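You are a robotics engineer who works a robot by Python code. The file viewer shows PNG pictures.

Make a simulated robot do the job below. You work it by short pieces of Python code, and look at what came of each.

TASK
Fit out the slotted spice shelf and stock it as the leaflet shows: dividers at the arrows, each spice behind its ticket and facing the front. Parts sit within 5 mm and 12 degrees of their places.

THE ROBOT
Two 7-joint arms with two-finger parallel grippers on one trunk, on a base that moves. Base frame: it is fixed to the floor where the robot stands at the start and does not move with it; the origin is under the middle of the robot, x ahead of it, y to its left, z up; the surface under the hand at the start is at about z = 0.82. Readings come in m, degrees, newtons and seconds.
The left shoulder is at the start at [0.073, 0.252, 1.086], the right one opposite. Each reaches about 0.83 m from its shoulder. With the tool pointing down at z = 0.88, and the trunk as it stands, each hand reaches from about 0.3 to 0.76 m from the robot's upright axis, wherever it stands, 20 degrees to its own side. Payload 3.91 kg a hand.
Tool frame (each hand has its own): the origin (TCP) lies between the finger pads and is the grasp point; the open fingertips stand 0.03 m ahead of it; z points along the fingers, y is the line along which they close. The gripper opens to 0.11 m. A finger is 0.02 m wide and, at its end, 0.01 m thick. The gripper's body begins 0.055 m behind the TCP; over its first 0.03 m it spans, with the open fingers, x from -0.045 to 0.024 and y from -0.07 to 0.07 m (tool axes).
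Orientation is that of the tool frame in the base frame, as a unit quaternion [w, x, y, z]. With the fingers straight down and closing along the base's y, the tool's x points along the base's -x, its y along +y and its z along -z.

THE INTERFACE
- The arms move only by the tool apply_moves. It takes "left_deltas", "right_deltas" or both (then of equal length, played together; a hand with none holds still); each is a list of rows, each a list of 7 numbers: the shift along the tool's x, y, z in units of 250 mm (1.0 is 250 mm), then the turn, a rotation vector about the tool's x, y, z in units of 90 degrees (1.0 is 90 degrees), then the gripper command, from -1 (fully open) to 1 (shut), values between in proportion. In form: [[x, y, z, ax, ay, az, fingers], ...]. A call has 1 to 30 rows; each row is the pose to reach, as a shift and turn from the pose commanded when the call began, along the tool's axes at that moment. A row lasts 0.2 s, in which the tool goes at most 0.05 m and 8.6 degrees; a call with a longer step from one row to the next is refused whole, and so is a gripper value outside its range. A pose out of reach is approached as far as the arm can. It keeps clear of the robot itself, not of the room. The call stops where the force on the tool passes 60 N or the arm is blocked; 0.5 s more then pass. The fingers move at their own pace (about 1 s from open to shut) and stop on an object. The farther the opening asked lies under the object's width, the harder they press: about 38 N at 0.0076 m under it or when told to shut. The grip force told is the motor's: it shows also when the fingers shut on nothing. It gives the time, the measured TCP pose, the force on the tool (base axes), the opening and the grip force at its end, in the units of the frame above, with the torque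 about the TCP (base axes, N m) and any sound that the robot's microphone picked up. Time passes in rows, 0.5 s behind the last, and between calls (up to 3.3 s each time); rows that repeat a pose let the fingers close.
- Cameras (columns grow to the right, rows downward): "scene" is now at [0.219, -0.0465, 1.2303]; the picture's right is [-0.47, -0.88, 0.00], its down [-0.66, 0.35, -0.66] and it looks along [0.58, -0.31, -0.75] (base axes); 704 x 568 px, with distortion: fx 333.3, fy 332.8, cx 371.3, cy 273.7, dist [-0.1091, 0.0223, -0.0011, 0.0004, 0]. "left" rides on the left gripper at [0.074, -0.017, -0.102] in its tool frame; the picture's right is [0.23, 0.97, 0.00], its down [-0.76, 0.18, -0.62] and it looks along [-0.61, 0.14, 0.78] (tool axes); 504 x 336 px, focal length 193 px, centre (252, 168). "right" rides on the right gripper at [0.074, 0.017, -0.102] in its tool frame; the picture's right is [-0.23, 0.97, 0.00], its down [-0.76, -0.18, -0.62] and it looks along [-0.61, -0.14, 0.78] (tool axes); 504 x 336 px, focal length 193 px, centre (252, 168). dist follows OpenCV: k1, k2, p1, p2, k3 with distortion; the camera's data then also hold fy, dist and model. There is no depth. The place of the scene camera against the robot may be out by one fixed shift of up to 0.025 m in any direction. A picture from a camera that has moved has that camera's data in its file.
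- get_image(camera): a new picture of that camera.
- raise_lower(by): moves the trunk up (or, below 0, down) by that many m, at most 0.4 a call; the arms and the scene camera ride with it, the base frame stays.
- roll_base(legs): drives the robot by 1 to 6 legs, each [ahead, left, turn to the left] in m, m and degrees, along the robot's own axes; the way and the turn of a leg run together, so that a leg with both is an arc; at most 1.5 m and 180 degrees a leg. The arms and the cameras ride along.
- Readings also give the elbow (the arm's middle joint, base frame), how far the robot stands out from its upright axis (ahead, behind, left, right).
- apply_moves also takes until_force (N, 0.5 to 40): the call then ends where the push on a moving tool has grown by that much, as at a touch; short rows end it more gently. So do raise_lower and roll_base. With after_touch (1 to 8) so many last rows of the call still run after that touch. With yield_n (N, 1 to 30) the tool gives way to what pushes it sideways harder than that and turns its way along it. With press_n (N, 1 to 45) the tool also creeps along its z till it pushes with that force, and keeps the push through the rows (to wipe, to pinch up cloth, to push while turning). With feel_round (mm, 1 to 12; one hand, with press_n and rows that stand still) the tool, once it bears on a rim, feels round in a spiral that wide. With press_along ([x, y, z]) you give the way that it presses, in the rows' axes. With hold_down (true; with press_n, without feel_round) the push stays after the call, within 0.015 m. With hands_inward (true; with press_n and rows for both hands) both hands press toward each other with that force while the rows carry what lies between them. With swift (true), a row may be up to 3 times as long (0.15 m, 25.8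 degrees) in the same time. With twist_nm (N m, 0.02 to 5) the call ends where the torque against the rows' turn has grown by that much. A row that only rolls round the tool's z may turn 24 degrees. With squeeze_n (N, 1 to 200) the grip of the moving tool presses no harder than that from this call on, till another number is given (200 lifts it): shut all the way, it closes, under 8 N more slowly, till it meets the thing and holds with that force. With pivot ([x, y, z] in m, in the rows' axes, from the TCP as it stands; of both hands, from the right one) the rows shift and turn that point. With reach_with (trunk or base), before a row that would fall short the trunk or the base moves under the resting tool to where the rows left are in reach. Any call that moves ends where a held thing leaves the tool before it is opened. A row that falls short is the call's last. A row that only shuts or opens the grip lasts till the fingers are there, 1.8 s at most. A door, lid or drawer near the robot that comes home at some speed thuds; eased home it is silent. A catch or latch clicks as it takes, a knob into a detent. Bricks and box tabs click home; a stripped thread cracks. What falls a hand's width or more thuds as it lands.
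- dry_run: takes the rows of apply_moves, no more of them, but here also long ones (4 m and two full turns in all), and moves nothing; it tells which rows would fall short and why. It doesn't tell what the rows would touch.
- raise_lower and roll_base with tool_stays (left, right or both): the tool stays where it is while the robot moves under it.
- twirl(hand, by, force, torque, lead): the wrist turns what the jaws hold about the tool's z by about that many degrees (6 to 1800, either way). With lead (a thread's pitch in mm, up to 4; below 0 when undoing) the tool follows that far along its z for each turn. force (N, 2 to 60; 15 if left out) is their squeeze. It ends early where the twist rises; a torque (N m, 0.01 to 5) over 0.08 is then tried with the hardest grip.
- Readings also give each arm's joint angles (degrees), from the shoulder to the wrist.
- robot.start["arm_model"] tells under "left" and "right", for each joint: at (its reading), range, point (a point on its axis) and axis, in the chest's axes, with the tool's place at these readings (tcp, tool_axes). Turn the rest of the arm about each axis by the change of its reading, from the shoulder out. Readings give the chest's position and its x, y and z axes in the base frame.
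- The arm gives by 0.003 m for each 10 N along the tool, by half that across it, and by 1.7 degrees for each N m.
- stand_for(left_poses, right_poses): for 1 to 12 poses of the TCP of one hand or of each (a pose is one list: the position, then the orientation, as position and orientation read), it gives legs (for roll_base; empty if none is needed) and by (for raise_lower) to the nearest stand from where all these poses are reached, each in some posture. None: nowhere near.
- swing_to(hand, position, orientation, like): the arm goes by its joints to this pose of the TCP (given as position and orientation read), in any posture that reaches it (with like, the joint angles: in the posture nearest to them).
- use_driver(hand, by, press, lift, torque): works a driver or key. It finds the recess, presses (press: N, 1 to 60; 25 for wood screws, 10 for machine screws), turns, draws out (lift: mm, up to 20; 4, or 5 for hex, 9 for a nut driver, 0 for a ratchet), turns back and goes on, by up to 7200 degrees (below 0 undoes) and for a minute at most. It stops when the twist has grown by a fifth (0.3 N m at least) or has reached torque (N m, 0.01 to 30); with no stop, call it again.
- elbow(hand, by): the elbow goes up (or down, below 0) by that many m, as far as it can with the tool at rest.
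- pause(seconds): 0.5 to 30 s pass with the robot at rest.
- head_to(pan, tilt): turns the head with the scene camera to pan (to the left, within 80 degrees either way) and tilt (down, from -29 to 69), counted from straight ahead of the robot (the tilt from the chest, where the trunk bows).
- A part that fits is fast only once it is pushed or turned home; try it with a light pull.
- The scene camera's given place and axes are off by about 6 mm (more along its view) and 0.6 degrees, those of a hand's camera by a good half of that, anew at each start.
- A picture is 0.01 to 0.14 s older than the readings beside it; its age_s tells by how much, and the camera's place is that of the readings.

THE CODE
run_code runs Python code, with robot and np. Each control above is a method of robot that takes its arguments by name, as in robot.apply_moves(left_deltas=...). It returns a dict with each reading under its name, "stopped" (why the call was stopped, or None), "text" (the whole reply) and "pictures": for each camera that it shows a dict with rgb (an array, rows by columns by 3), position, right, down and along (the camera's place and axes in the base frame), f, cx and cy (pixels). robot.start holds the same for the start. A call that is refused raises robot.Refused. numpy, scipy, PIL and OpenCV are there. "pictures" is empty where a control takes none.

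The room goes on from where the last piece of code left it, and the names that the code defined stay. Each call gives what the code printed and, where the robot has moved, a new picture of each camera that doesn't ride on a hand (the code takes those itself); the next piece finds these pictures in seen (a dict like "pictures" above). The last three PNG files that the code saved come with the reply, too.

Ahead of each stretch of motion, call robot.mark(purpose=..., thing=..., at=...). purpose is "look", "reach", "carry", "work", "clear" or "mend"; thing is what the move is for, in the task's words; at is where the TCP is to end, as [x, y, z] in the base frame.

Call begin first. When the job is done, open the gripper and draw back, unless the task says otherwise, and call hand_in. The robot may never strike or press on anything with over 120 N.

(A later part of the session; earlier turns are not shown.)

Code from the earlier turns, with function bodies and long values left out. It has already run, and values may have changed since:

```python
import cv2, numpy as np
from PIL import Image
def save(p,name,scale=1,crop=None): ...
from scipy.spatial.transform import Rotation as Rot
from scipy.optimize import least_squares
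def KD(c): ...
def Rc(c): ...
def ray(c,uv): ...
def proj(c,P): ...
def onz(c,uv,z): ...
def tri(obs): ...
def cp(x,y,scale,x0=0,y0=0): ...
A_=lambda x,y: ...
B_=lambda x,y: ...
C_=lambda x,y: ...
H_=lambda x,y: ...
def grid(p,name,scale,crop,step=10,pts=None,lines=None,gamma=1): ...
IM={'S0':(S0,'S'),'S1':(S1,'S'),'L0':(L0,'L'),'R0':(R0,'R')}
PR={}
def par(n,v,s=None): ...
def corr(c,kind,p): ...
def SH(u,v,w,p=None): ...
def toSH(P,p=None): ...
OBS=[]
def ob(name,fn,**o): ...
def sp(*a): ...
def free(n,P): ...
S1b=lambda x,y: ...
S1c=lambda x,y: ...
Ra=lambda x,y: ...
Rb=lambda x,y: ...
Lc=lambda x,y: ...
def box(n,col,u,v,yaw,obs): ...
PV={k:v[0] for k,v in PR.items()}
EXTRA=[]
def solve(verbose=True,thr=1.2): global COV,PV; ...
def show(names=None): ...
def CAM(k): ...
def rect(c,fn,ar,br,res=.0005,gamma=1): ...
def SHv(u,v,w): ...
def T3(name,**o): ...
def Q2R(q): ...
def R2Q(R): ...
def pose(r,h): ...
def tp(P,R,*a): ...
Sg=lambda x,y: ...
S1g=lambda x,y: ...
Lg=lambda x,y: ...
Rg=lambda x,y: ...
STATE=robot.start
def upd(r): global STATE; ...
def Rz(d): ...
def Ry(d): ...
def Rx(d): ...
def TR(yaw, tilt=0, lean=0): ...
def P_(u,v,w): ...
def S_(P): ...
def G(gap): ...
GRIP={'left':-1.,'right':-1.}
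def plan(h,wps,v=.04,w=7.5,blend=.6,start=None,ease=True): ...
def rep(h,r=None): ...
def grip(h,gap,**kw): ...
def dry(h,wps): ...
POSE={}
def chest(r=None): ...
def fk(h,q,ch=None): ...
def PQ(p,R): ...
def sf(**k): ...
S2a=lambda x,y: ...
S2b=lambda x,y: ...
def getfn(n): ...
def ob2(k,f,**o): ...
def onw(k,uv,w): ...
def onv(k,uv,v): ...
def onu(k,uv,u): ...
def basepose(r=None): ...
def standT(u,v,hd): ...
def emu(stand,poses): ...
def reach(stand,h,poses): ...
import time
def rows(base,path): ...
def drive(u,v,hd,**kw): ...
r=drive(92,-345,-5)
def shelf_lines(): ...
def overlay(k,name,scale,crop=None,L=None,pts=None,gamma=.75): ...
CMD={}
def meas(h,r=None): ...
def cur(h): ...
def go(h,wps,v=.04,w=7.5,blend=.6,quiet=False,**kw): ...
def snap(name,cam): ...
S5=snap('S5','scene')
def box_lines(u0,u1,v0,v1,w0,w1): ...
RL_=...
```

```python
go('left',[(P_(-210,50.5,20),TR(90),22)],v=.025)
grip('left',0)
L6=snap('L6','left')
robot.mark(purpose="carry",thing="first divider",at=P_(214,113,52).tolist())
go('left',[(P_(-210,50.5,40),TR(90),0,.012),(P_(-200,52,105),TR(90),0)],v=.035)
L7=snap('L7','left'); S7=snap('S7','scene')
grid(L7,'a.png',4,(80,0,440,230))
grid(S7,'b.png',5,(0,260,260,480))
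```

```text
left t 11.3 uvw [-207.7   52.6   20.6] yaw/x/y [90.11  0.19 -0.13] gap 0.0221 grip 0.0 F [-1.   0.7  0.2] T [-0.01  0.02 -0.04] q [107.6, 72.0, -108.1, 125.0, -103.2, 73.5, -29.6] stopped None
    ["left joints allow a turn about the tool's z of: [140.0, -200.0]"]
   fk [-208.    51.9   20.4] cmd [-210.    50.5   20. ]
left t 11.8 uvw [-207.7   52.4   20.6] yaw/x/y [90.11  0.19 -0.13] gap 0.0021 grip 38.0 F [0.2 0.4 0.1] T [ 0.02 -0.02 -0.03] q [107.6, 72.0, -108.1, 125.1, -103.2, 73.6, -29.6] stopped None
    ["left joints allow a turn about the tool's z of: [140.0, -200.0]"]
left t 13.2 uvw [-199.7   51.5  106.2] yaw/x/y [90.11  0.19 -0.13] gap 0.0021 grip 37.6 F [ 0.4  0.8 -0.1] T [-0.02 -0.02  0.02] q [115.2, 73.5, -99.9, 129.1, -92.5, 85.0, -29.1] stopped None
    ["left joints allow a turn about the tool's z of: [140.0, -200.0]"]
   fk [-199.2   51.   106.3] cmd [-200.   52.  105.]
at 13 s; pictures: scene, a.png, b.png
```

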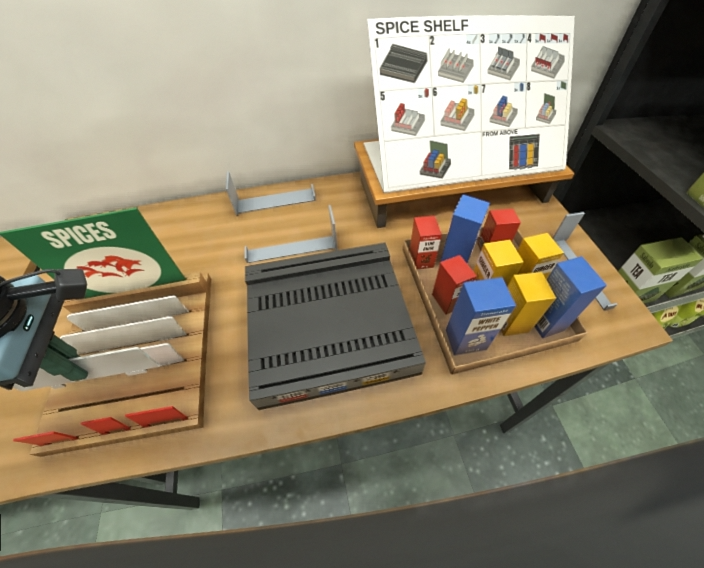

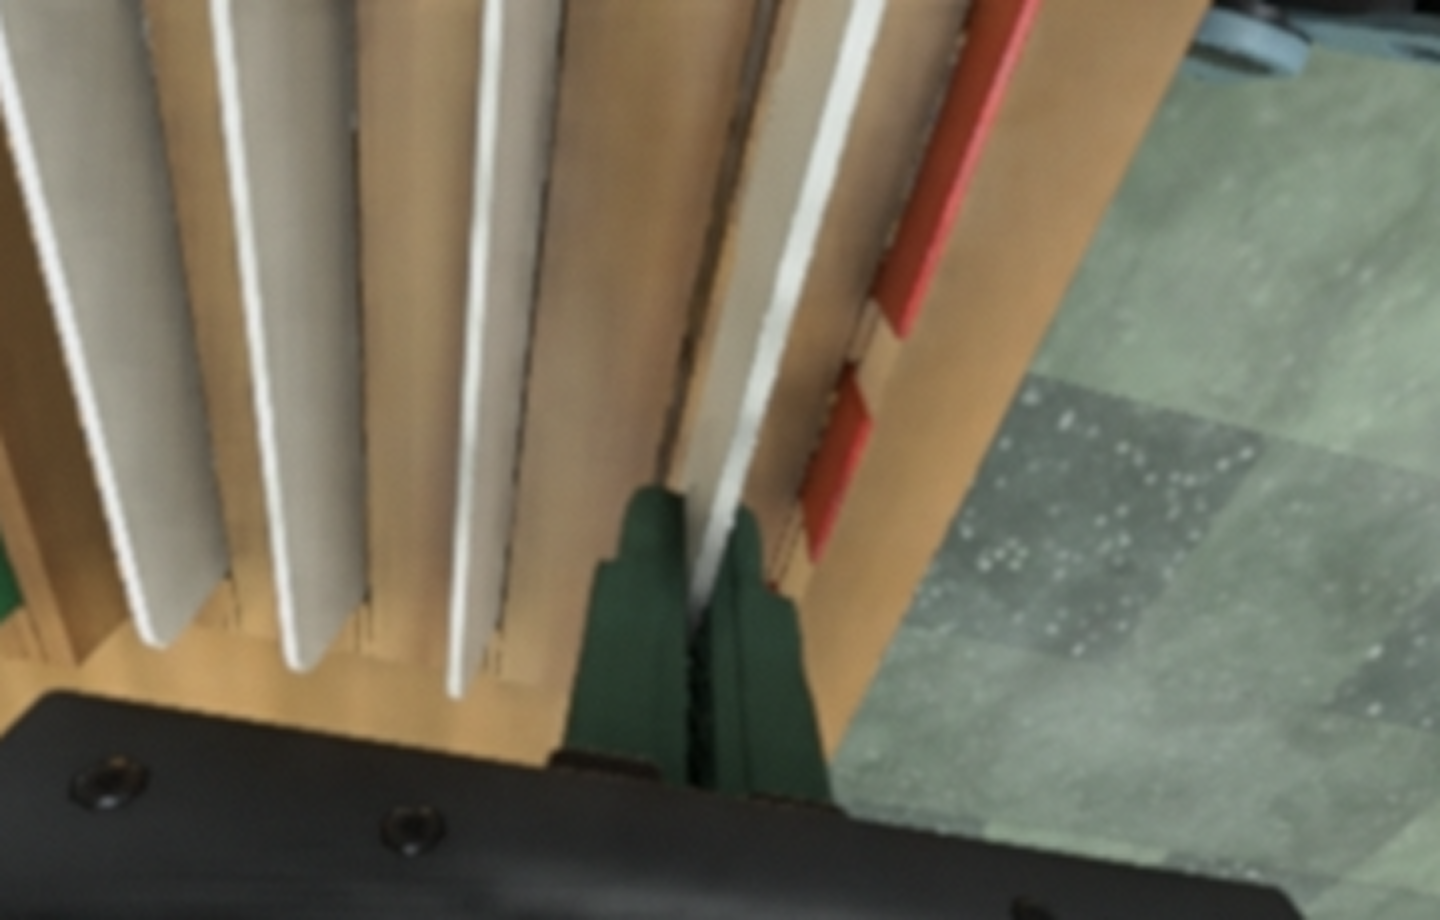

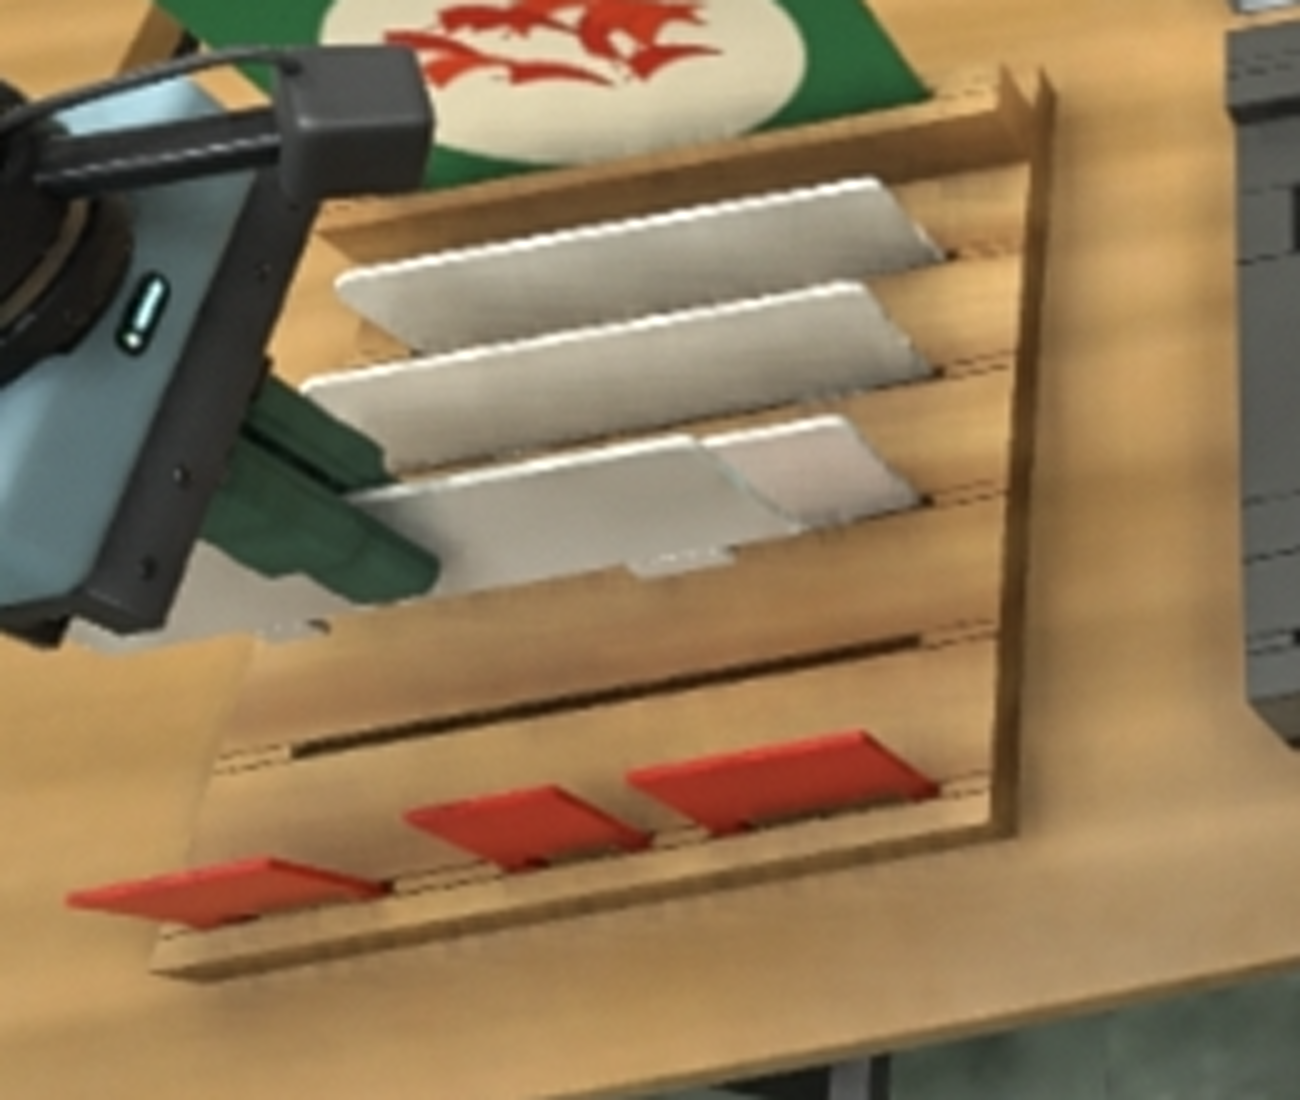

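```python
from scipy.ndimage import map_coordinates, gaussian_filter1d
def gray(c): return c['rgb'].astype(float).mean(2)
def samp(c,P,g=None):
    uv=proj(c,P.reshape(-1,3)); g=gray(c) if g is None else g
    return map_coordinates(g,[uv[:,1],uv[:,0]],order=3,cval=np.nan,mode='constant').reshape(P.shape[:-1])
def slot_obs(k,skip=(),rowsel='fb',verbose=False):
    c=CAM(k); out=[]; g=gray(c); rgb=c['rgb'].astype(float); sat=rgb.max(2)-rgb.min(2)
    for row in rowsel:
        v0,v1=PV[row+'0'],PV[row+'1']
        for i in range(19):
            if i in skip or (row,i) in skip: continue
            uc=PV['u0']+i*PV['pitch']; du=np.arange(-6,6.01,.2)/1000; vv=np.arange(v0-.007,v1+.007,.0002)
            U,V=np.meshgrid(uc+du,vv); P=SHv(U.ravel(),V.ravel(),0.).reshape(*U.shape,3)
            uv=proj(c,P.reshape(-1,3))
            if uv.min()<1 or uv[:,0].max()>g.shape[1]-2 or uv[:,1].max()>g.shape[0]-2: continue
            I=samp(c,P,g); Sa=samp(c,P,sat)
            if Sa.max()>22: continue
            mid=(vv>v0+.004)&(vv<v1-.004); pr=I[mid].mean(0); bg=np.percentile(I,80)
            if I.max()>bg*1.3 or pr.min()>bg*.85: continue
            j=pr.argmin(); lo=pr.min(); hi=min(pr[:j+1].max(),pr[j:].max()); th=(lo+hi)/2
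            if abs(du[j])>.0035 or hi<bg*.75: continue
            a=j
            while pr[a]<th: a-=1
            b=j
            while pr[b]<th: b+=1
            ua=du[a]+(pr[a]-th)/(pr[a]-pr[a+1])*.0002; ub=du[b]-(pr[b]-th)/(pr[b]-pr[b-1])*.0002; um=(ua+ub)/2
            col=I[:,abs(du-um)<.001].mean(1); n=len(col); ends=[]
            for cc in (col,col[::-1]):
                o=np.median(cc[:12]); inn=np.median(cc[50:75]); t=(o+inn)/2
                if o<bg*.8 or inn>o*.88: ends=None; break
                m=np.argmax(cc<t); ends.append((m-1+(cc[m-1]-t)/(cc[m-1]-cc[m]+1e-9))*.0002)
            if not ends: continue
            va=vv[0]+ends[0]; vb=vv[-1]-ends[1]
            if abs((vb-va)-(v1-v0))>.003: continue
            out.append((row,i,um*1000,((va+vb)/2-(v0+v1)/2)*1000,(ub-ua)*1000,(vb-va)*1000,proj(c,SH(uc+um,(va+vb)/2,0))))
    for row in rowsel:
        o=np.array([x[1:6] for x in out if x[0]==row])
        if len(o)>1: print(k,row,len(o),'du',np.round(np.polyval(np.polyfit(o[:,0],o[:,1],1),[0,18]),2),'dv',np.round(np.polyval(np.polyfit(o[:,0],o[:,2],1),[0,18]),2),'w,l',np.median(o[:,3:],0).round(2),'idx',int(o[0,0]),int(o[-1,0]))
    return out
for k in ['S0','S1','S2','S3','S4','S5','S7','L0','L3','L4','R0','R3','R4']: slot_obs(k)
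def toolrect(k,h,xr,zr,res=.0002,y=0.):
    p,R=POSE[k][h]
    return rect(CAM(k),lambda a,b:p+np.c_[a,0*a+y,b]@R.T,xr,zr,res)
im=toolrect('S7','left',(-.12,.12),(-.02,.08),y=.0015).copy()
for x in range(-120,121,10): cv2.line(im,((x+120)*5,480),((x+120)*5,500),(255,0,0),1); cv2.putText(im,str(x),((x+120)*5-14,475),0,.4,(0,0,0),1)
for z in range(-20,81,10): cv2.line(im,(0,(z+20)*5),(15,(z+20)*5),(255,0,0),1); cv2.putText(im,str(z),(18,(z+20)*5+4),0,.4,(255,255,0),1)
Image.fromarray(im).save('a.png')
```

```text
S0 f 19 du [ 0.11 -0.68] dv [-0.25 -0.11] w,l [ 5.03 18.63] idx 0 18
S0 b 19 du [ 0.  -0.9] dv [-0.44 -0.16] w,l [ 4.96 28.07] idx 0 18
S1 f 19 du [ 0.24 -0.34] dv [-0.16 -0.3 ] w,l [ 5.2  18.74] idx 0 18
S1 b 19 du [ 0.14 -0.43] dv [-0.21 -0.13] w,l [ 5.16 28.35] idx 0 18
S2 f 19 du [ 0.26 -0.23] dv [-0.3  -0.09] w,l [ 4.93 18.57] idx 0 18
S2 b 19 du [ 0.15 -0.56] dv [-0.37 -0.05] w,l [ 4.83 28.04] idx 0 18
S3 f 19 du [ 0.11 -0.69] dv [-0.9  -0.77] w,l [ 4.76 18.34] idx 0 18
S3 b 19 du [ 0.03 -0.84] dv [-1.08 -0.83] w,l [ 4.95 28.23] idx 0 18
S4 f 8 du [-0.36 -1.5 ] dv [-0.69 -1.11] w,l [ 5.13 18.72] idx 9 18
S4 b 19 du [-0.32 -1.6 ] dv [-1.09 -1.1 ] w,l [ 4.9  28.55] idx 0 18
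S5 f 19 du [-0.51 -1.52] dv [-0.98 -1.11] w,l [ 5.19 18.75] idx 0 18
S5 b 19 du [-0.39 -1.6 ] dv [-1.1  -1.25] w,l [ 4.98 28.36] idx 0 18
S7 f 19 du [-0.44 -1.48] dv [-1.03 -1.08] w,l [ 5.28 18.72] idx 0 18
S7 b 19 du [-0.28 -1.57] dv [-1.05 -1.21] w,l [ 5.04 28.47] idx 0 18
L0 f 11 du [ 0.59 -0.18] dv [0.05 0.04] w,l [ 4.51 18.23] idx 0 10
L0 b 15 du [ 1.02 -0.36] dv [0.36 0.05] w,l [ 4.48 27.78] idx 0 18
L3 f 12 du [1.62 0.6 ] dv [ 0.31 -0.08] w,l [ 4.77 18.51] idx 0 11
L3 b 19 du [1.95 0.76] dv [0.43 0.16] w,l [ 4.58 28.32] idx 0 18
L4 f 7 du [-1.19 -2.33] dv [-1.15 -1.28] w,l [ 4.65 19.03] idx 0 18
L4 b 19 du [-0.83 -2.17] dv [-1.3  -1.42] w,l [ 4.95 28.71] idx 0 18
R0 f 19 du [-0.06 -0.88] dv [ 0.03 -0.13] w,l [ 5.05 18.56] idx 0 18
R0 b 5 du [ 0.92 -0.39] dv [-0.02  0.06] w,l [ 5.32 27.98] idx 14 18
R3 f 19 du [ 0.56 -0.6 ] dv [-1.33 -1.55] w,l [ 5.42 18.61] idx 0 18
R3 b 11 du [ 0.89 -0.17] dv [-1.71 -1.16] w,l [ 5.63 28.57] idx 0 18
R4 f 19 du [-0.63 -0.87] dv [-0.62 -1.58] w,l [ 5.09 17.81] idx 0 18
R4 b 19 du [ 0.59 -0.17] dv [-0.7  -1.68] w,l [ 5.46 27.75] idx 0 18
at 13 s; pictures: a.png
```

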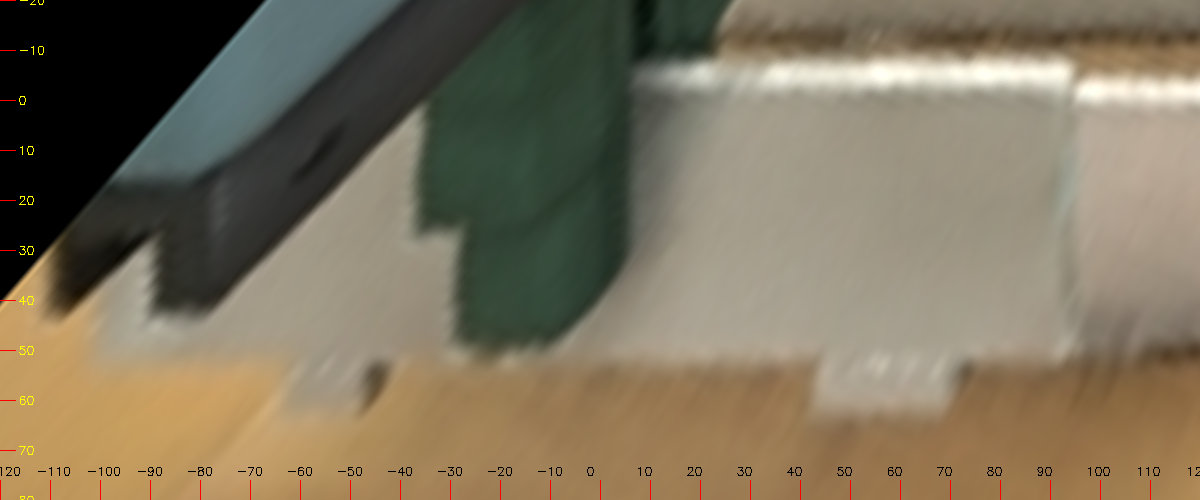

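```python
JIT={}
def addjit(k):
    if k not in JIT:
        JIT[k]=True
        for a in 'xyz': par('j'+k+a,0,.0006); par('q'+k+a,0,np.radians(.06))
_corr=corr
def corrk(k,p):
    o=_corr(*IM[k],p)
    if 'j'+k+'x' in p:
        o['position']=o['position']+np.array([p['j'+k+a] for a in 'xyz'])
        R=Rot.from_rotvec([p['q'+k+a] for a in 'xyz']).as_matrix()
        for a in('right','down','along'): o[a]=R@o[a]
    return o
def CAM(k): return corrk(k,PV)
def solve(verbose=True,thr=1.2):
    global PV,COV
    names=list(PR); x0=np.array([PV.get(k,PR[k][0]) for k in names],float)
    by={}
    for i,o in enumerate(OBS): by.setdefault(o[2],[]).append(i)
    UV=np.array([o[3] for o in OBS]); SG=np.array([o[4] for o in OBS])[:,None]
    pri=[k for k in names if PR[k][1]]
    cache={}
    def res(x):
        p=dict(zip(names,x)); out=np.zeros((len(OBS),2))
        key=tuple(v for k,v in p.items() if not(k[0] in 'jq' and k[1:-1] in JIT))
        if key not in cache:
            if len(cache)>3: cache.clear()
            cache[key]=np.array([o[1](p) for o in OBS])
        X=cache[key]
        for k,ii in by.items(): out[ii]=proj(corrk(k,p),X[ii])
        return np.r_[((out-UV)/SG).ravel(),[(p[k]-PR[k][0])/PR[k][1] for k in pri],[f(p) for f in EXTRA]]
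    s=least_squares(res,x0,loss='soft_l1',f_scale=2,x_scale='jac',max_nfev=12)
    PV=dict(zip(names,s.x)); COV=dict(zip(names,np.sqrt(np.diag(np.linalg.pinv(s.jac.T@s.jac)))))
    e=s.fun[:2*len(OBS)].reshape(-1,2)*SG
    print('rms',np.sqrt((e**2).mean()))
    if verbose:
        for o,ee in zip(OBS,e):
            if np.hypot(*ee)>thr: print(o[0],o[2],ee)
def add_slots(k,every=3,sig=.15,**kw):
    addjit(k); OBS[:]=[o for o in OBS if not(o[2]==k and o[0].startswith('slot'))]
    so=slot_obs(k,**kw)
    for n,(row,i,_,_,_,_,uv) in enumerate(so):
        if len(so)<14 or i%every==0:
            OBS.append((f'slot{row}{i}',(lambda p,row=row,i=i:SH(p['u0']+i*p['pitch'],(p[row+'0']+p[row+'1'])/2,0,p)),k,uv,sig))
for k in ['S0','S1','S2','S3','S5','L0','L3','L4','R0','R3','R4']: add_slots(k)
t0=time.time(); solve(thr=2); print(time.time()-t0)
KEY=['ox','oy','oz','th','W','D','ht','u0','pitch','f0','f1','b0','b1','gv','vr']
show(KEY+[a+b+c for a in 'SLR' for b in 'tr' for c in 'xyz']+['Sbx','Sby','Sbz']); print(PV['pitch'])
for k in JIT: print(k,np.array([PV['j'+k+a] for a in 'xyz'])*1000,np.degrees([PV['q'+k+a] for a in 'xyz']))
```

```text
S0 f 19 du [ 0.11 -0.68] dv [-0.25 -0.11] w,l [ 5.03 18.63] idx 0 18
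S0 b 19 du [ 0.  -0.9] dv [-0.44 -0.16] w,l [ 4.96 28.07] idx 0 18
S1 f 19 du [ 0.24 -0.34] dv [-0.16 -0.3 ] w,l [ 5.2  18.74] idx 0 18
S1 b 19 du [ 0.14 -0.43] dv [-0.21 -0.13] w,l [ 5.16 28.35] idx 0 18
S2 f 19 du [ 0.26 -0.23] dv [-0.3  -0.09] w,l [ 4.93 18.57] idx 0 18
S2 b 19 du [ 0.15 -0.56] dv [-0.37 -0.05] w,l [ 4.83 28.04] idx 0 18
S3 f 19 du [ 0.11 -0.69] dv [-0.9  -0.77] w,l [ 4.76 18.34] idx 0 18
S3 b 19 du [ 0.03 -0.84] dv [-1.08 -0.83] w,l [ 4.95 28.23] idx 0 18
S5 f 19 du [-0.51 -1.52] dv [-0.98 -1.11] w,l [ 5.19 18.75] idx 0 18
S5 b 19 du [-0.39 -1.6 ] dv [-1.1  -1.25] w,l [ 4.98 28.36] idx 0 18
L0 f 11 du [ 0.59 -0.18] dv [0.05 0.04] w,l [ 4.51 18.23] idx 0 10
L0 b 15 du [ 1.02 -0.36] dv [0.36 0.05] w,l [ 4.48 27.78] idx 0 18
L3 f 12 du [1.62 0.6 ] dv [ 0.31 -0.08] w,l [ 4.77 18.51] idx 0 11
L3 b 19 du [1.95 0.76] dv [0.43 0.16] w,l [ 4.58 28.32] idx 0 18
L4 f 7 du [-1.19 -2.33] dv [-1.15 -1.28] w,l [ 4.65 19.03] idx 0 18
L4 b 19 du [-0.83 -2.17] dv [-1.3  -1.42] w,l [ 4.95 28.71] idx 0 18
R0 f 19 du [-0.06 -0.88] dv [ 0.03 -0.13] w,l [ 5.05 18.56] idx 0 18
R0 b 5 du [ 0.92 -0.39] dv [-0.02  0.06] w,l [ 5.32 27.98] idx 14 18
R3 f 19 du [ 0.56 -0.6 ] dv [-1.33 -1.55] w,l [ 5.42 18.61] idx 0 18
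R3 b 11 du [ 0.89 -0.17] dv [-1.71 -1.16] w,l [ 5.63 28.57] idx 0 18
R4 f 19 du [-0.63 -0.87] dv [-0.62 -1.58] w,l [ 5.09 17.81] idx 0 18
R4 b 19 du [ 0.59 -0.17] dv [-0.7  -1.68] w,l [ 5.46 27.75] idx 0 18
rms 0.33285850713689596
R10 R0 [0.6522 2.0745]
15.819704055786133
ox=398.8(1.5); oy=-37.7(0.3); oz=869.4(1.9); th=-18.93d(0.05); W=260.5(0.5); D=241.1(0.7); ht=-47.3(0.7); u0=21.5(0.2); pitch=12.1(0.0); f0=43.7(0.3); f1=61.6(0.3); b0=149.2(0.4); b1=176.9(0.4); gv=16.4(0.3); vr=207.3(0.7); Stx=0.9(1.7); Sty=-5.2(2.2); Stz=1.5(2.1); Srx=-0.09d(0.06); Sry=0.41d(0.06); Srz=-0.27d(0.05); Ltx=0.8(0.5); Lty=2.5(1.6); Ltz=1.1(1.7); Lrx=-0.40d(0.09); Lry=-0.01d(0.07); Lrz=-0.21d(0.06); Rtx=1.0(0.6); Rty=0.0(1.6); Rtz=0.8(1.7); Rrx=-0.21d(0.07); Rry=0.50d(0.06); Rrz=-0.30d(0.06); Sbx=-12.0(1.9); Sby=-3.9(1.7); Sbz=0.8(3.3)
0.012073377329617255
S0 [-0.2038 -0.0613 -0.0819] [ 0.0131 -0.007  -0.0089]
S1 [0.1306 0.2745 0.2428] [0.0023 0.0371 0.0064]
S2 [-0.0021  0.1112 -0.3993] [ 0.0206 -0.0074 -0.0101]
S3 [ 0.0416  0.022  -0.0479] [ 0.0044  0.0008 -0.0054]
S5 [ 0.0115 -0.3614  0.2792] [-0.0376 -0.0051  0.0113]
L0 [-0.1296 -0.0176 -0.5346] [-0.0025  0.008  -0.0119]
L3 [-0.1339  0.856   0.0834] [0.0404 0.0175 0.0195]
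L4 [ 0.1069 -0.8847  0.4689] [-0.0558 -0.021  -0.0017]
R0 [-0.3502 -0.1544  0.0526] [ 0.0166  0.0802 -0.0297]
R3 [ 0.0192 -0.2049  0.1436] [-0.0022 -0.0177 -0.0233]
R4 [ 0.5394  0.2234 -0.2332] [-0.0353 -0.0532  0.0851]
at 13 s; pictures: none, as the robot has not moved
```

```python
def US(i): return (PV['u0']+i*PV['pitch'])*1000
robot.mark(purpose="carry",thing="first divider",at=P_(US(16),106.5,52).tolist())
go('left',[(P_(US(16)-20,104,100),TR(178)),(P_(US(16),106.5,71),TR(180),None,.025)])
L8=snap('L8','left'); S8=snap('S8','scene')
overlay('L8','a.png',4,(80,0,440,230))
grid(S8,'b.png',6,(270,200,470,410),gamma=.8)
slot_obs('L8');
```

```text
left t 16.8 uvw [214.7 106.1  70.2] yaw/x/y [179.93  -0.15   0.21] gap 0.0021 grip 38.5 F [1.3 0.1 0.1] T [ 0.03 -0.01 -0.02] q [108.3, -1.2, -97.6, 78.9, -91.2, 82.2, 85.5] stopped None
    ["left joints allow a turn about the tool's z of: [250.0, -80.0]"]
   fk [214.5 104.4  70.2] cmd [214.7 106.5  71. ]
L8 f 5 du [-1.64 -1.94] dv [-2.23 -2.6 ] w,l [ 3.9  18.56] idx 0 13
at 17 s; pictures: scene, a.png, b.png
```

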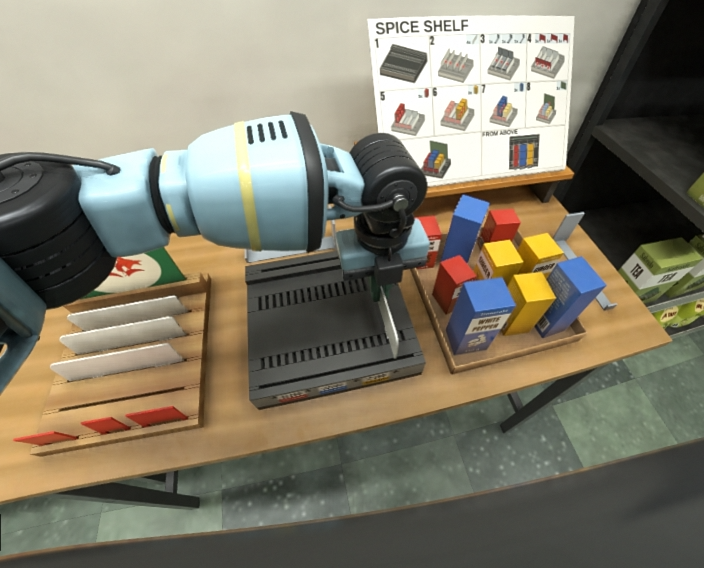

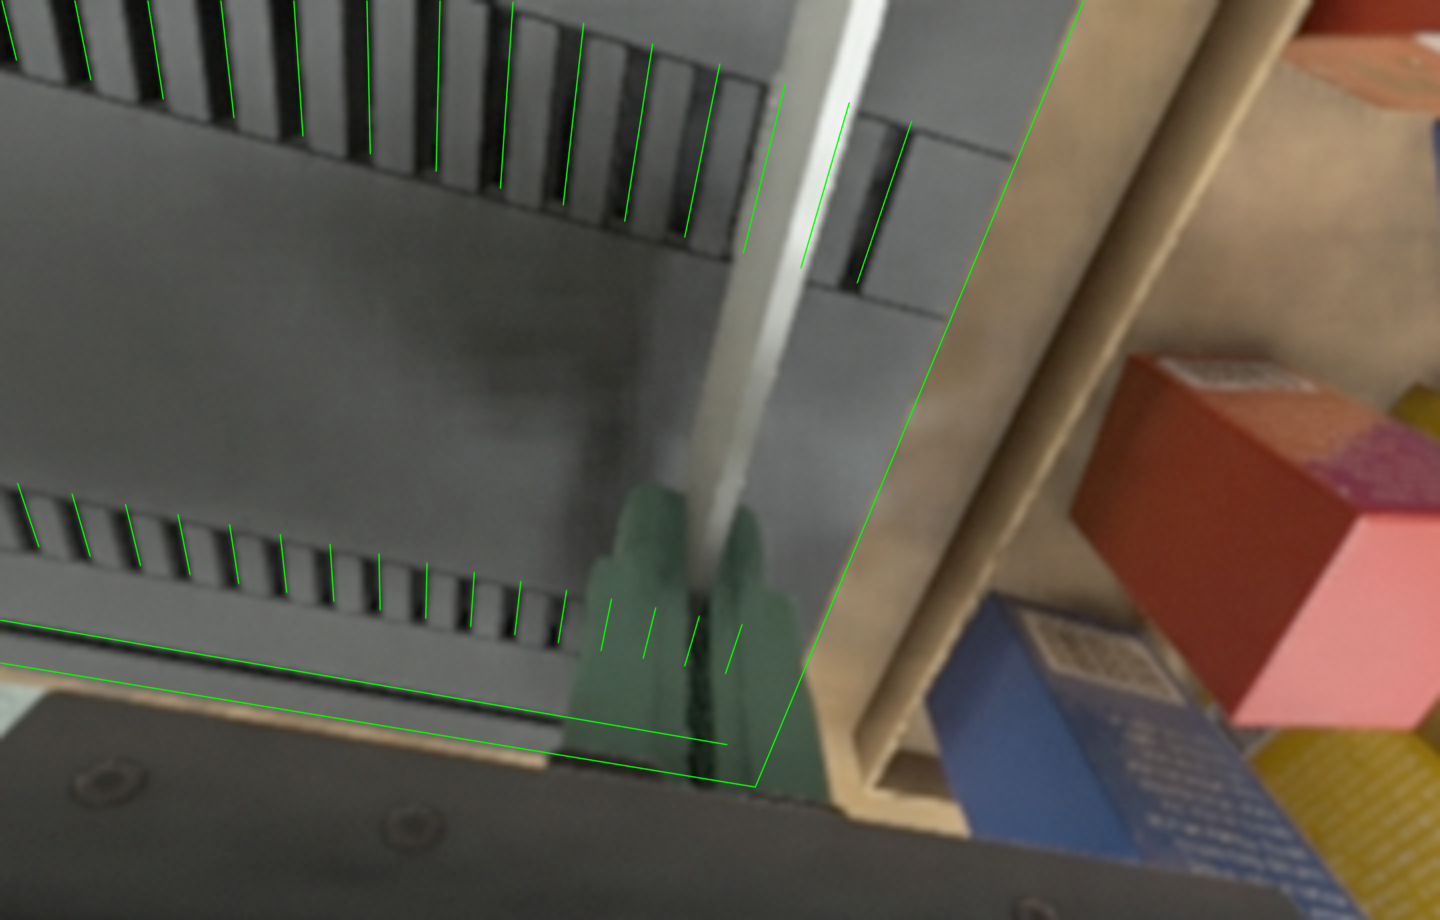

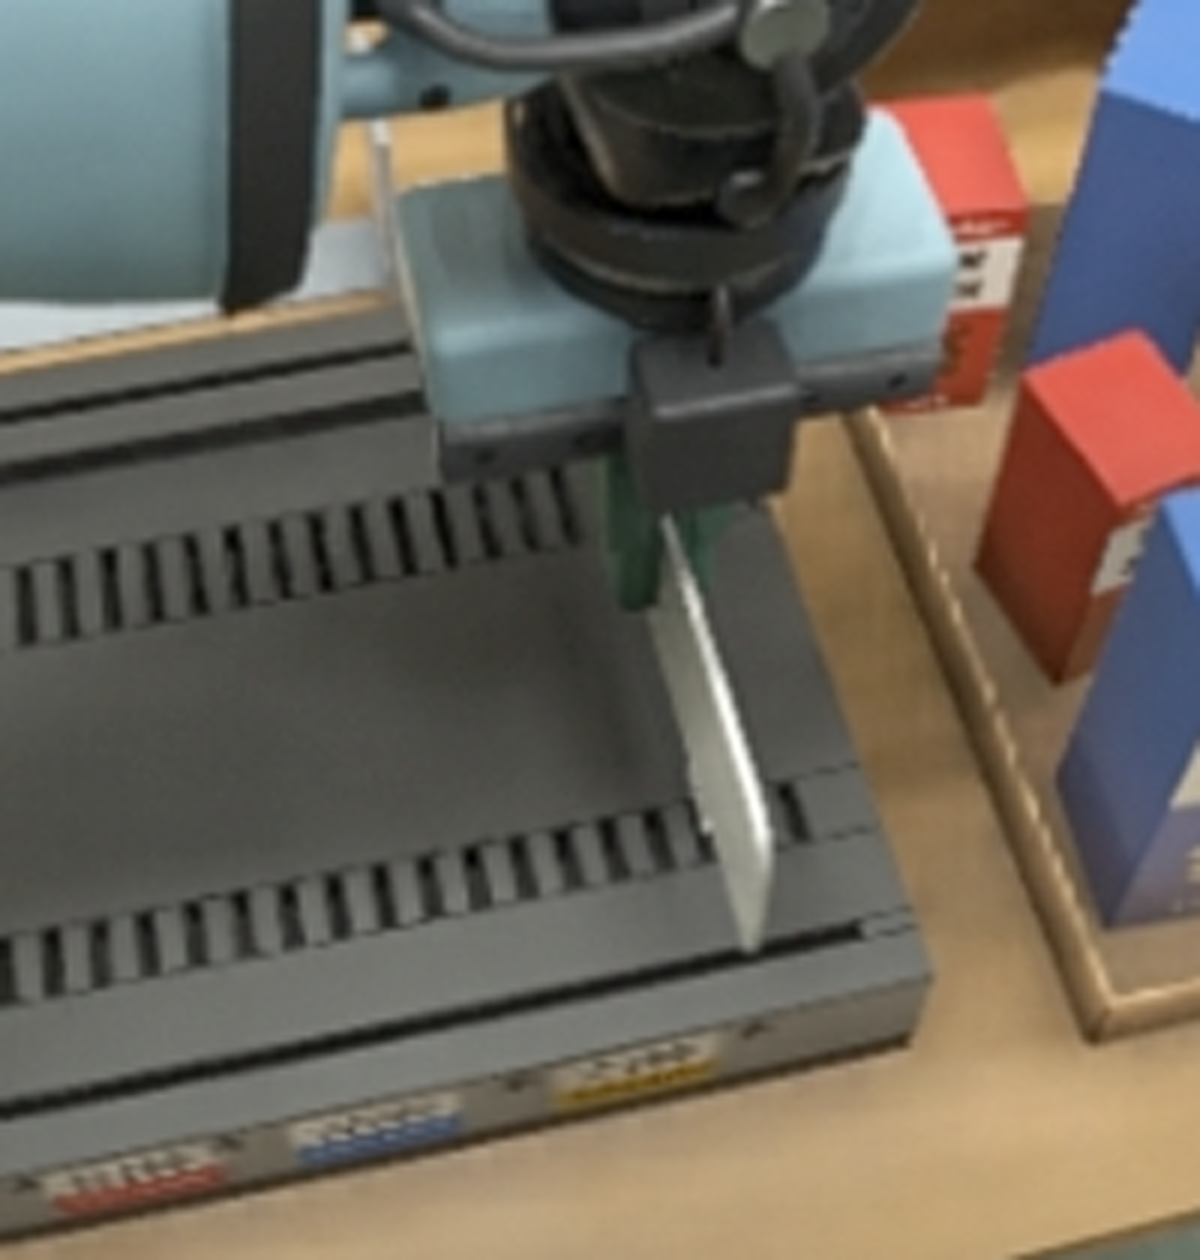

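```python
def slot_edges(c,skip=()):
    # robust: centre of each dark slot across u (two places along it) and the row ends along v
    g=gray(c); rgb=c['rgb'].astype(float); sat=rgb.max(2)-rgb.min(2); H,W=g.shape; out=[]
    for row in 'fb':
        v0,v1=PV[row+'0'],PV[row+'1']
        for i in range(19):
            if i in skip or (row,i) in skip: continue
            uc=PV['u0']+i*PV['pitch']; du=np.arange(-6,6.01,.2)/1000
            for vm in ([v0+.007,v1-.007] if row=='b' else [(v0+v1)/2]):
                U,V=np.meshgrid(uc+du,vm+np.arange(-3,3.1,.5)/1000); P=SHv(U.ravel(),V.ravel(),0.).reshape(*U.shape,3)
                I=samp(c,P,g)
                if np.isnan(I).any() or samp(c,P,sat).max()>20: continue
                pr=I.mean(0); j=pr.argmin(); lo=pr[j]; hl,hr=pr[:j+1].max(),pr[j:].max()
                if abs(du[j])>.0035 or min(hl,hr)<.8*max(hl,hr) or lo>.85*min(hl,hr): continue
                ta=(hl*.6+lo*.4); tb=(hr*.6+lo*.4); a=j; b=j
                while pr[a]<ta: a-=1
                while pr[b]<tb: b+=1
                ua=du[a]+(pr[a]-ta)/(pr[a]-pr[a+1])*.0002; ub=du[b]-(pr[b]-tb)/(pr[b]-pr[b-1])*.0002
                if not .0038<ub-ua<.007: continue
                out.append(('u',uc,proj(c,SH(uc+(ua+ub)/2,vm,0)),row,i))
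            for ve,sg in((v0,1),(v1,-1)):
                dv=np.arange(-5,5.01,.2)/1000; U,V=np.meshgrid(uc+np.arange(-1,1.1,.5)/1000,ve+sg*dv); P=SHv(U.ravel(),V.ravel(),0.).reshape(*U.shape,3)
                I=samp(c,P,g)
                if np.isnan(I).any() or samp(c,P,sat).max()>20: continue
                if not any(o[3]==row and o[4]==i and o[0]=='u' for o in out): continue
                pr=I.mean(1); o=pr[:5].mean(); inn=pr[-12:].mean()
                if inn>.85*o or pr.max()>1.15*o: continue
                t=(o+inn)/2; m=np.argmax(pr<t)
                if m<3: continue
                e=dv[m-1]+(pr[m-1]-t)/(pr[m-1]-pr[m])*.0002
                out.append(('v',ve-sg*.0002,proj(c,SH(uc,ve+sg*e,0)),row,i))
    return out
def moved(c,x):
    o=dict(c); o['position']=c['position']+x[:3]; R=Rot.from_rotvec(x[3:]).as_matrix()
    for a in('right','down','along'): o[a]=R@c[a]
    return o
LOC={}
def locate(k,skip=(),sp_=.002,sr=.15,init=(0,0)):
    c0=CAM(k); x=np.zeros(6); x[:3]=P_(*init,0)-P_(0,0,0)
    for it in range(3):
        E=slot_edges(moved(c0,x),skip)
        uv=np.array([e[2] for e in E]); isu=np.array([e[0]=='u' for e in E]); val=np.array([e[1] for e in E])
        def res(x):
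            q=toSH(onz(moved(c0,x),uv,PV['oz'])); return np.r_[(np.where(isu,q[:,0],q[:,1])-val)/.00025,x[:3]/sp_,x[3:]/np.radians(sr)]
        s=least_squares(res,x,loss='soft_l1'); x=s.x
    LOC[k]=moved(c0,x)
    print(k,'n',isu.sum(),(~isu).sum(),'rms mm',round(float(np.sqrt((s.fun[:-6]**2).mean())*.25),2),'shift uvw',S_(LOC[k]['position'])-S_(c0['position']),'rot',np.degrees(x[3:]).round(2))
    return LOC[k]
def cw(c,uv,w): return S_(onz(c,uv,PV['oz']+w/1000))
c=locate('L8',init=(1.8,2.3)); s=locate('S8')
p,R=POSE['L8']['cmd']['left']; print('cam in cmd tool',(c['position']-p)@R, 'given',(IM['L8'][0]['position']-p)@R)
def marks(im,ar,br,res,us=(),vs=()):
    im=im.copy()
    for u in us: x=int(round((u-ar[0])/res)); cv2.line(im,(x,0),(x,im.shape[0]),(0,255,0),1)
    for v in vs: y=int(round((br[0]-v)/res)); cv2.line(im,(0,y),(im.shape[1],y),(0,255,0),1)
    return im
def tabview(c,i,row,w):
    u=US(i)/1000; v0,v1=PV[row+'0'],PV[row+'1']; ar=(u-.015,u+.015); vc=(v0+v1)/2; br=(vc+.025,vc-.025)
    im=rect(c,lambda a,b:SHv(a,b,w/1000),ar,br,.00005,.7)[:1000,:600]
    return marks(im,ar,br,.00005,(u-.0024,u+.0024),(v0,v1))
Image.fromarray(np.hstack([tabview(c,16,'b',7.5),tabview(s,16,'f',7.5)])).save('a.png')
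```

```text
L8 n 32 44 rms mm 0.2 shift uvw [ 2.   1.5 -1. ] rot [ 0.13 -0.12  0.01]
S8 n 48 64 rms mm 0.33 shift uvw [-0.1  1.8  1.9] rot [ 0.01  0.24 -0.01]
cam in cmd tool [ 0.0722 -0.0152 -0.1014] given [ 0.0731 -0.0185 -0.1017]
at 17 s; pictures: a.png
```

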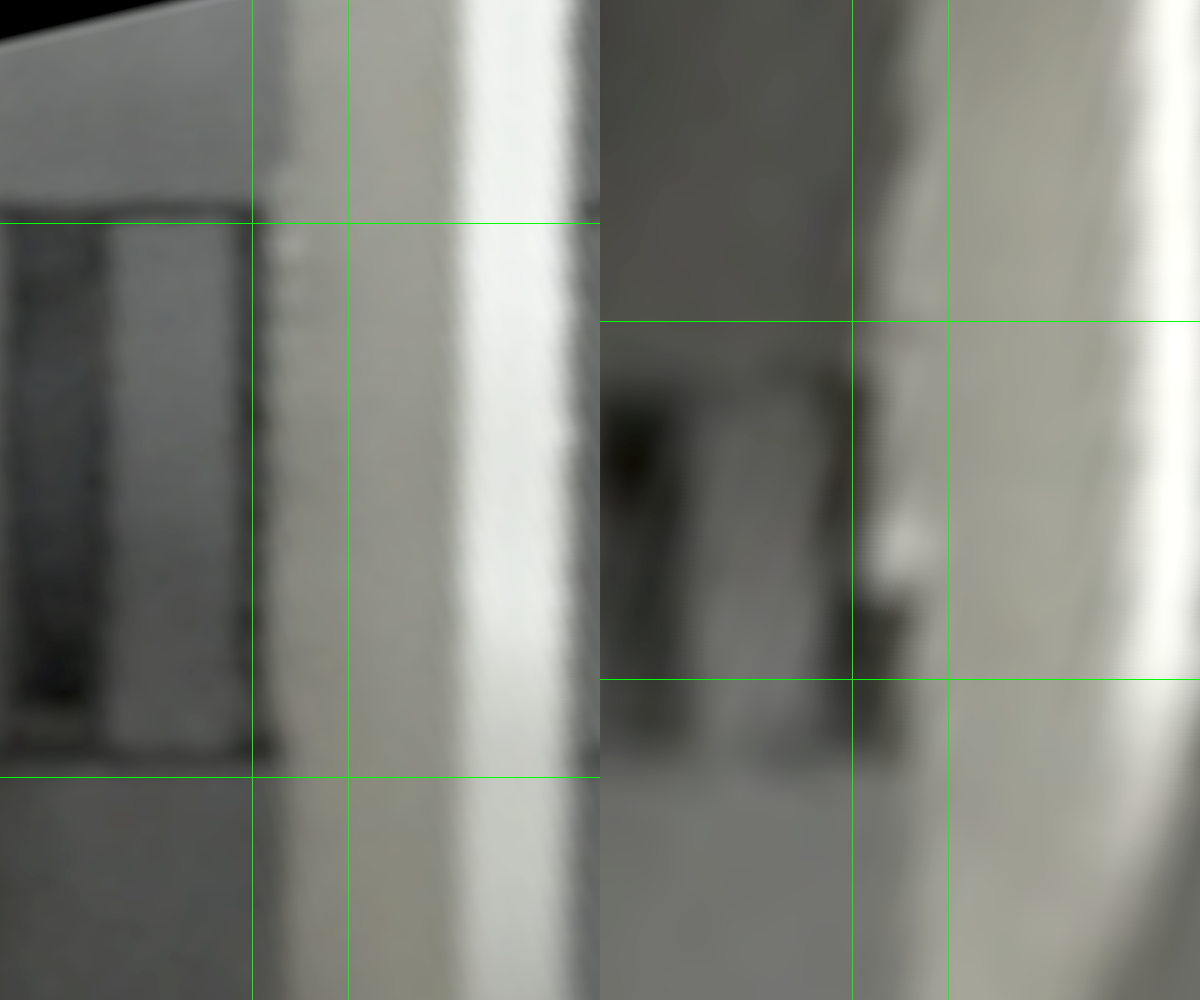

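```python
import matplotlib; matplotlib.use('Agg')
import matplotlib.pyplot as plt
def tabplot(items,name='a.png'):
    fig,ax=plt.subplots(1,len(items),figsize=(4*len(items),9),dpi=100)
    for a,(c,i,row,w) in zip(np.atleast_1d(ax),items):
        u=US(i)/1000; v0,v1=PV[row+'0'],PV[row+'1']; vc=(v0+v1)/2
        uu=np.arange(-8,8,.1)/1000; vv=np.arange(-22,22,.1)/1000
        U,V=np.meshgrid(u+uu,vc+vv); I=samp(c,SHv(U.ravel(),V.ravel(),w/1000).reshape(*U.shape,3))
        a.imshow(I,extent=(-8,8,-22,22),origin='lower',cmap='gray'); a.contour(uu*1000,vv*1000,np.nan_to_num(I,nan=100),levels=np.arange(70,160,20),linewidths=.6,cmap='jet')
        h=(v1-v0)*500; a.plot([-2.4,2.4,2.4,-2.4,-2.4],[-h,-h,h,h,-h],'m',lw=.8); a.set_yticks(range(-22,23,2)); a.set_xticks(range(-8,9,2)); a.set_title(f'{row}{i} w={w}')
    plt.tight_layout(); plt.savefig(name); plt.close()
tabplot([(c,16,'b',7.5),(s,16,'f',7.5),(c,16,'b',19)])
print(S_(c['position']),S_(s['position']))
print('front end bottom',onu('S8',cp(750,950,6,270,200),214.7),cw(s,cp(750,950,6,270,200),19))
```

```text
Traceback (most recent call last):
  File "code27", line 2, in <module>
    import matplotlib; matplotlib.use('Agg')
    ^^^^^^^^^^^^^^^^^
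ModuleNotFoundError: No module named 'matplotlib'
at 17 s; pictures: none, as the robot has not moved
```

```python
def tabplot(items,name='a.png',lo=50,hi=170):
    outs=[]
    for (c,i,row,w) in items:
        u=US(i)/1000; v0,v1=PV[row+'0'],PV[row+'1']; vc=(v0+v1)/2
        uu=np.arange(-8,8,.04)/1000; vv=np.arange(22,-22,-.04)/1000
        U,V=np.meshgrid(u+uu,vc+vv); I=np.nan_to_num(samp(c,SHv(U.ravel(),V.ravel(),w/1000).reshape(*U.shape,3)))
        im=cv2.applyColorMap((np.clip((I-lo)/(hi-lo),0,1)*255).astype(np.uint8),cv2.COLORMAP_TURBO)[...,::-1].copy()
        h=(v1-v0)*500; X=lambda a:int((a+8)/.04); Y=lambda b:int((22-b)/.04)
        cv2.rectangle(im,(X(-2.4),Y(h)),(X(2.4),Y(-h)),(255,255,255),1)
        for b in range(-20,22,2): cv2.line(im,(0,Y(b)),(10,Y(b)),(255,255,255),1); cv2.putText(im,str(b),(12,Y(b)+4),0,.45,(255,255,255),1)
        outs.append(im)
    Image.fromarray(np.hstack(outs)).save(name)
tabplot([(c,16,'b',7.5),(s,16,'f',7.5),(c,16,'b',19)])
print(S_(c['position']),S_(s['position']))
print('front end bottom',onu('S8',cp(750,950,6,270,200),214.7),cw(s,cp(750,950,6,270,200),19))
```

```text
[199.5 178.7 172.4] [ 131.6 -172.8  472.8]
front end bottom [214.7  11.7  13. ] [214.3   9.8  19. ]
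at 17 s; pictures: a.png
```

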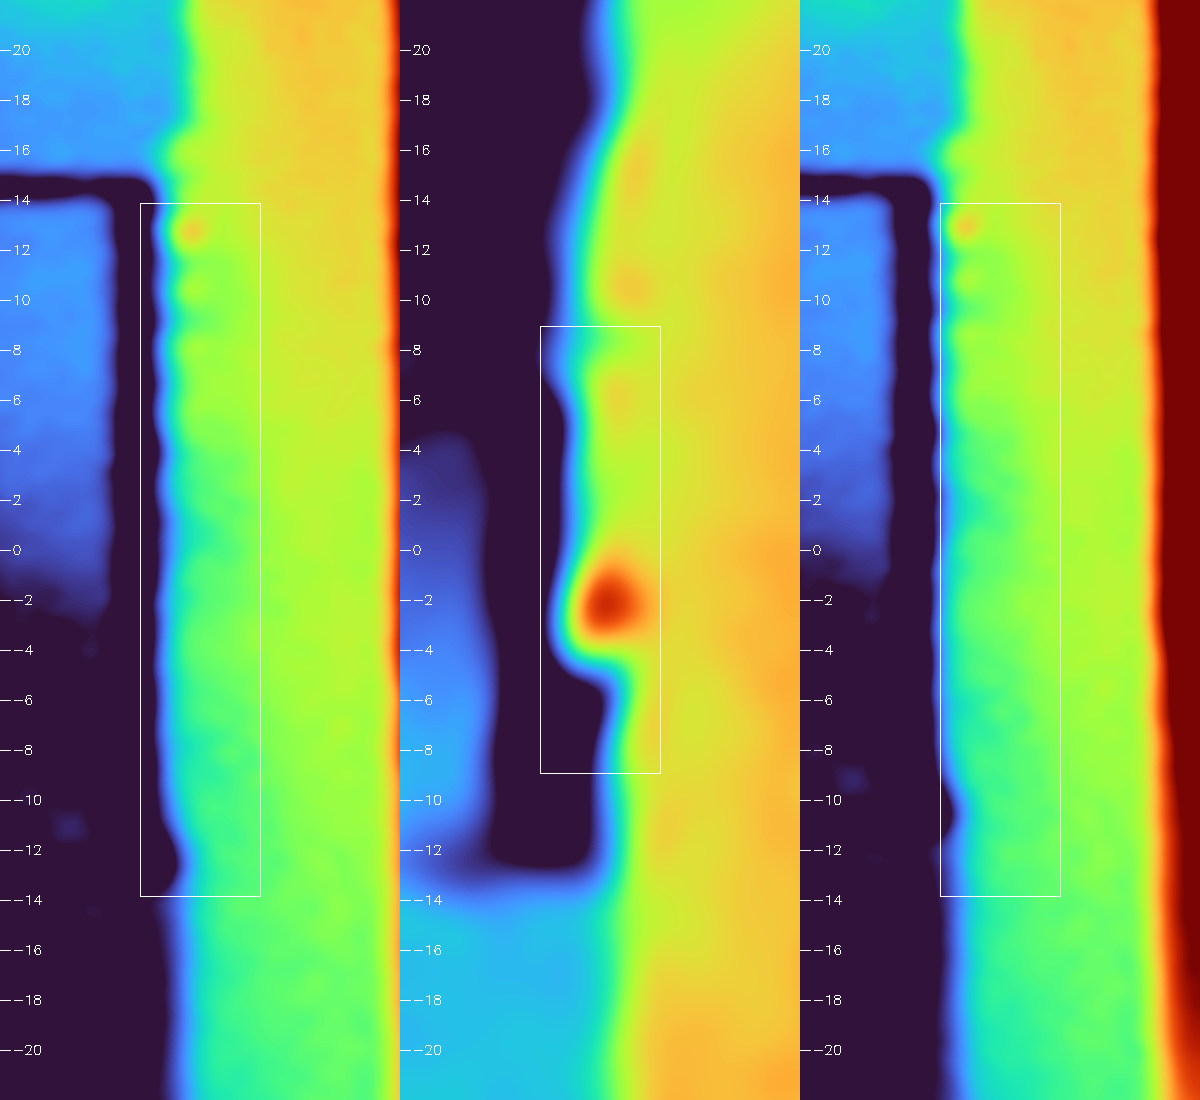

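```python
def rel(h,du=0,dv=0,dw=0,dyaw=0):
    p,R=cur(h); return p+P_(du,dv,dw)-P_(0,0,0),Rz(dyaw)@R
go('left',[(*rel('left',-.1,-3.4,-3),None,.003),(*rel('left',-.1,-3.4,-19.5),None,.0025)],until_force=6)
L9=snap('L9','left'); S9=snap('S9','scene')
grid(L9,'a.png',4,(80,0,440,230))
grid(S9,'b.png',6,(270,200,470,410),gamma=.8)
```

```text
left t 19.3 uvw [215.6 103.7  52. ] yaw/x/y [179.81  -0.13   0.09] gap 0.0021 grip 37.9 F [ 0.3 -0.3  0.4] T [-0.02 -0.01 -0.01] q [106.7, -1.5, -98.8, 78.5, -92.5, 80.8, 85.7] stopped None
    ["left joints allow a turn about the tool's z of: [250.0, -90.0]"]
   fk [214.9 102.3  52. ] cmd [214.6 103.1  51.5]
at 19 s; pictures: scene, a.png, b.png
```

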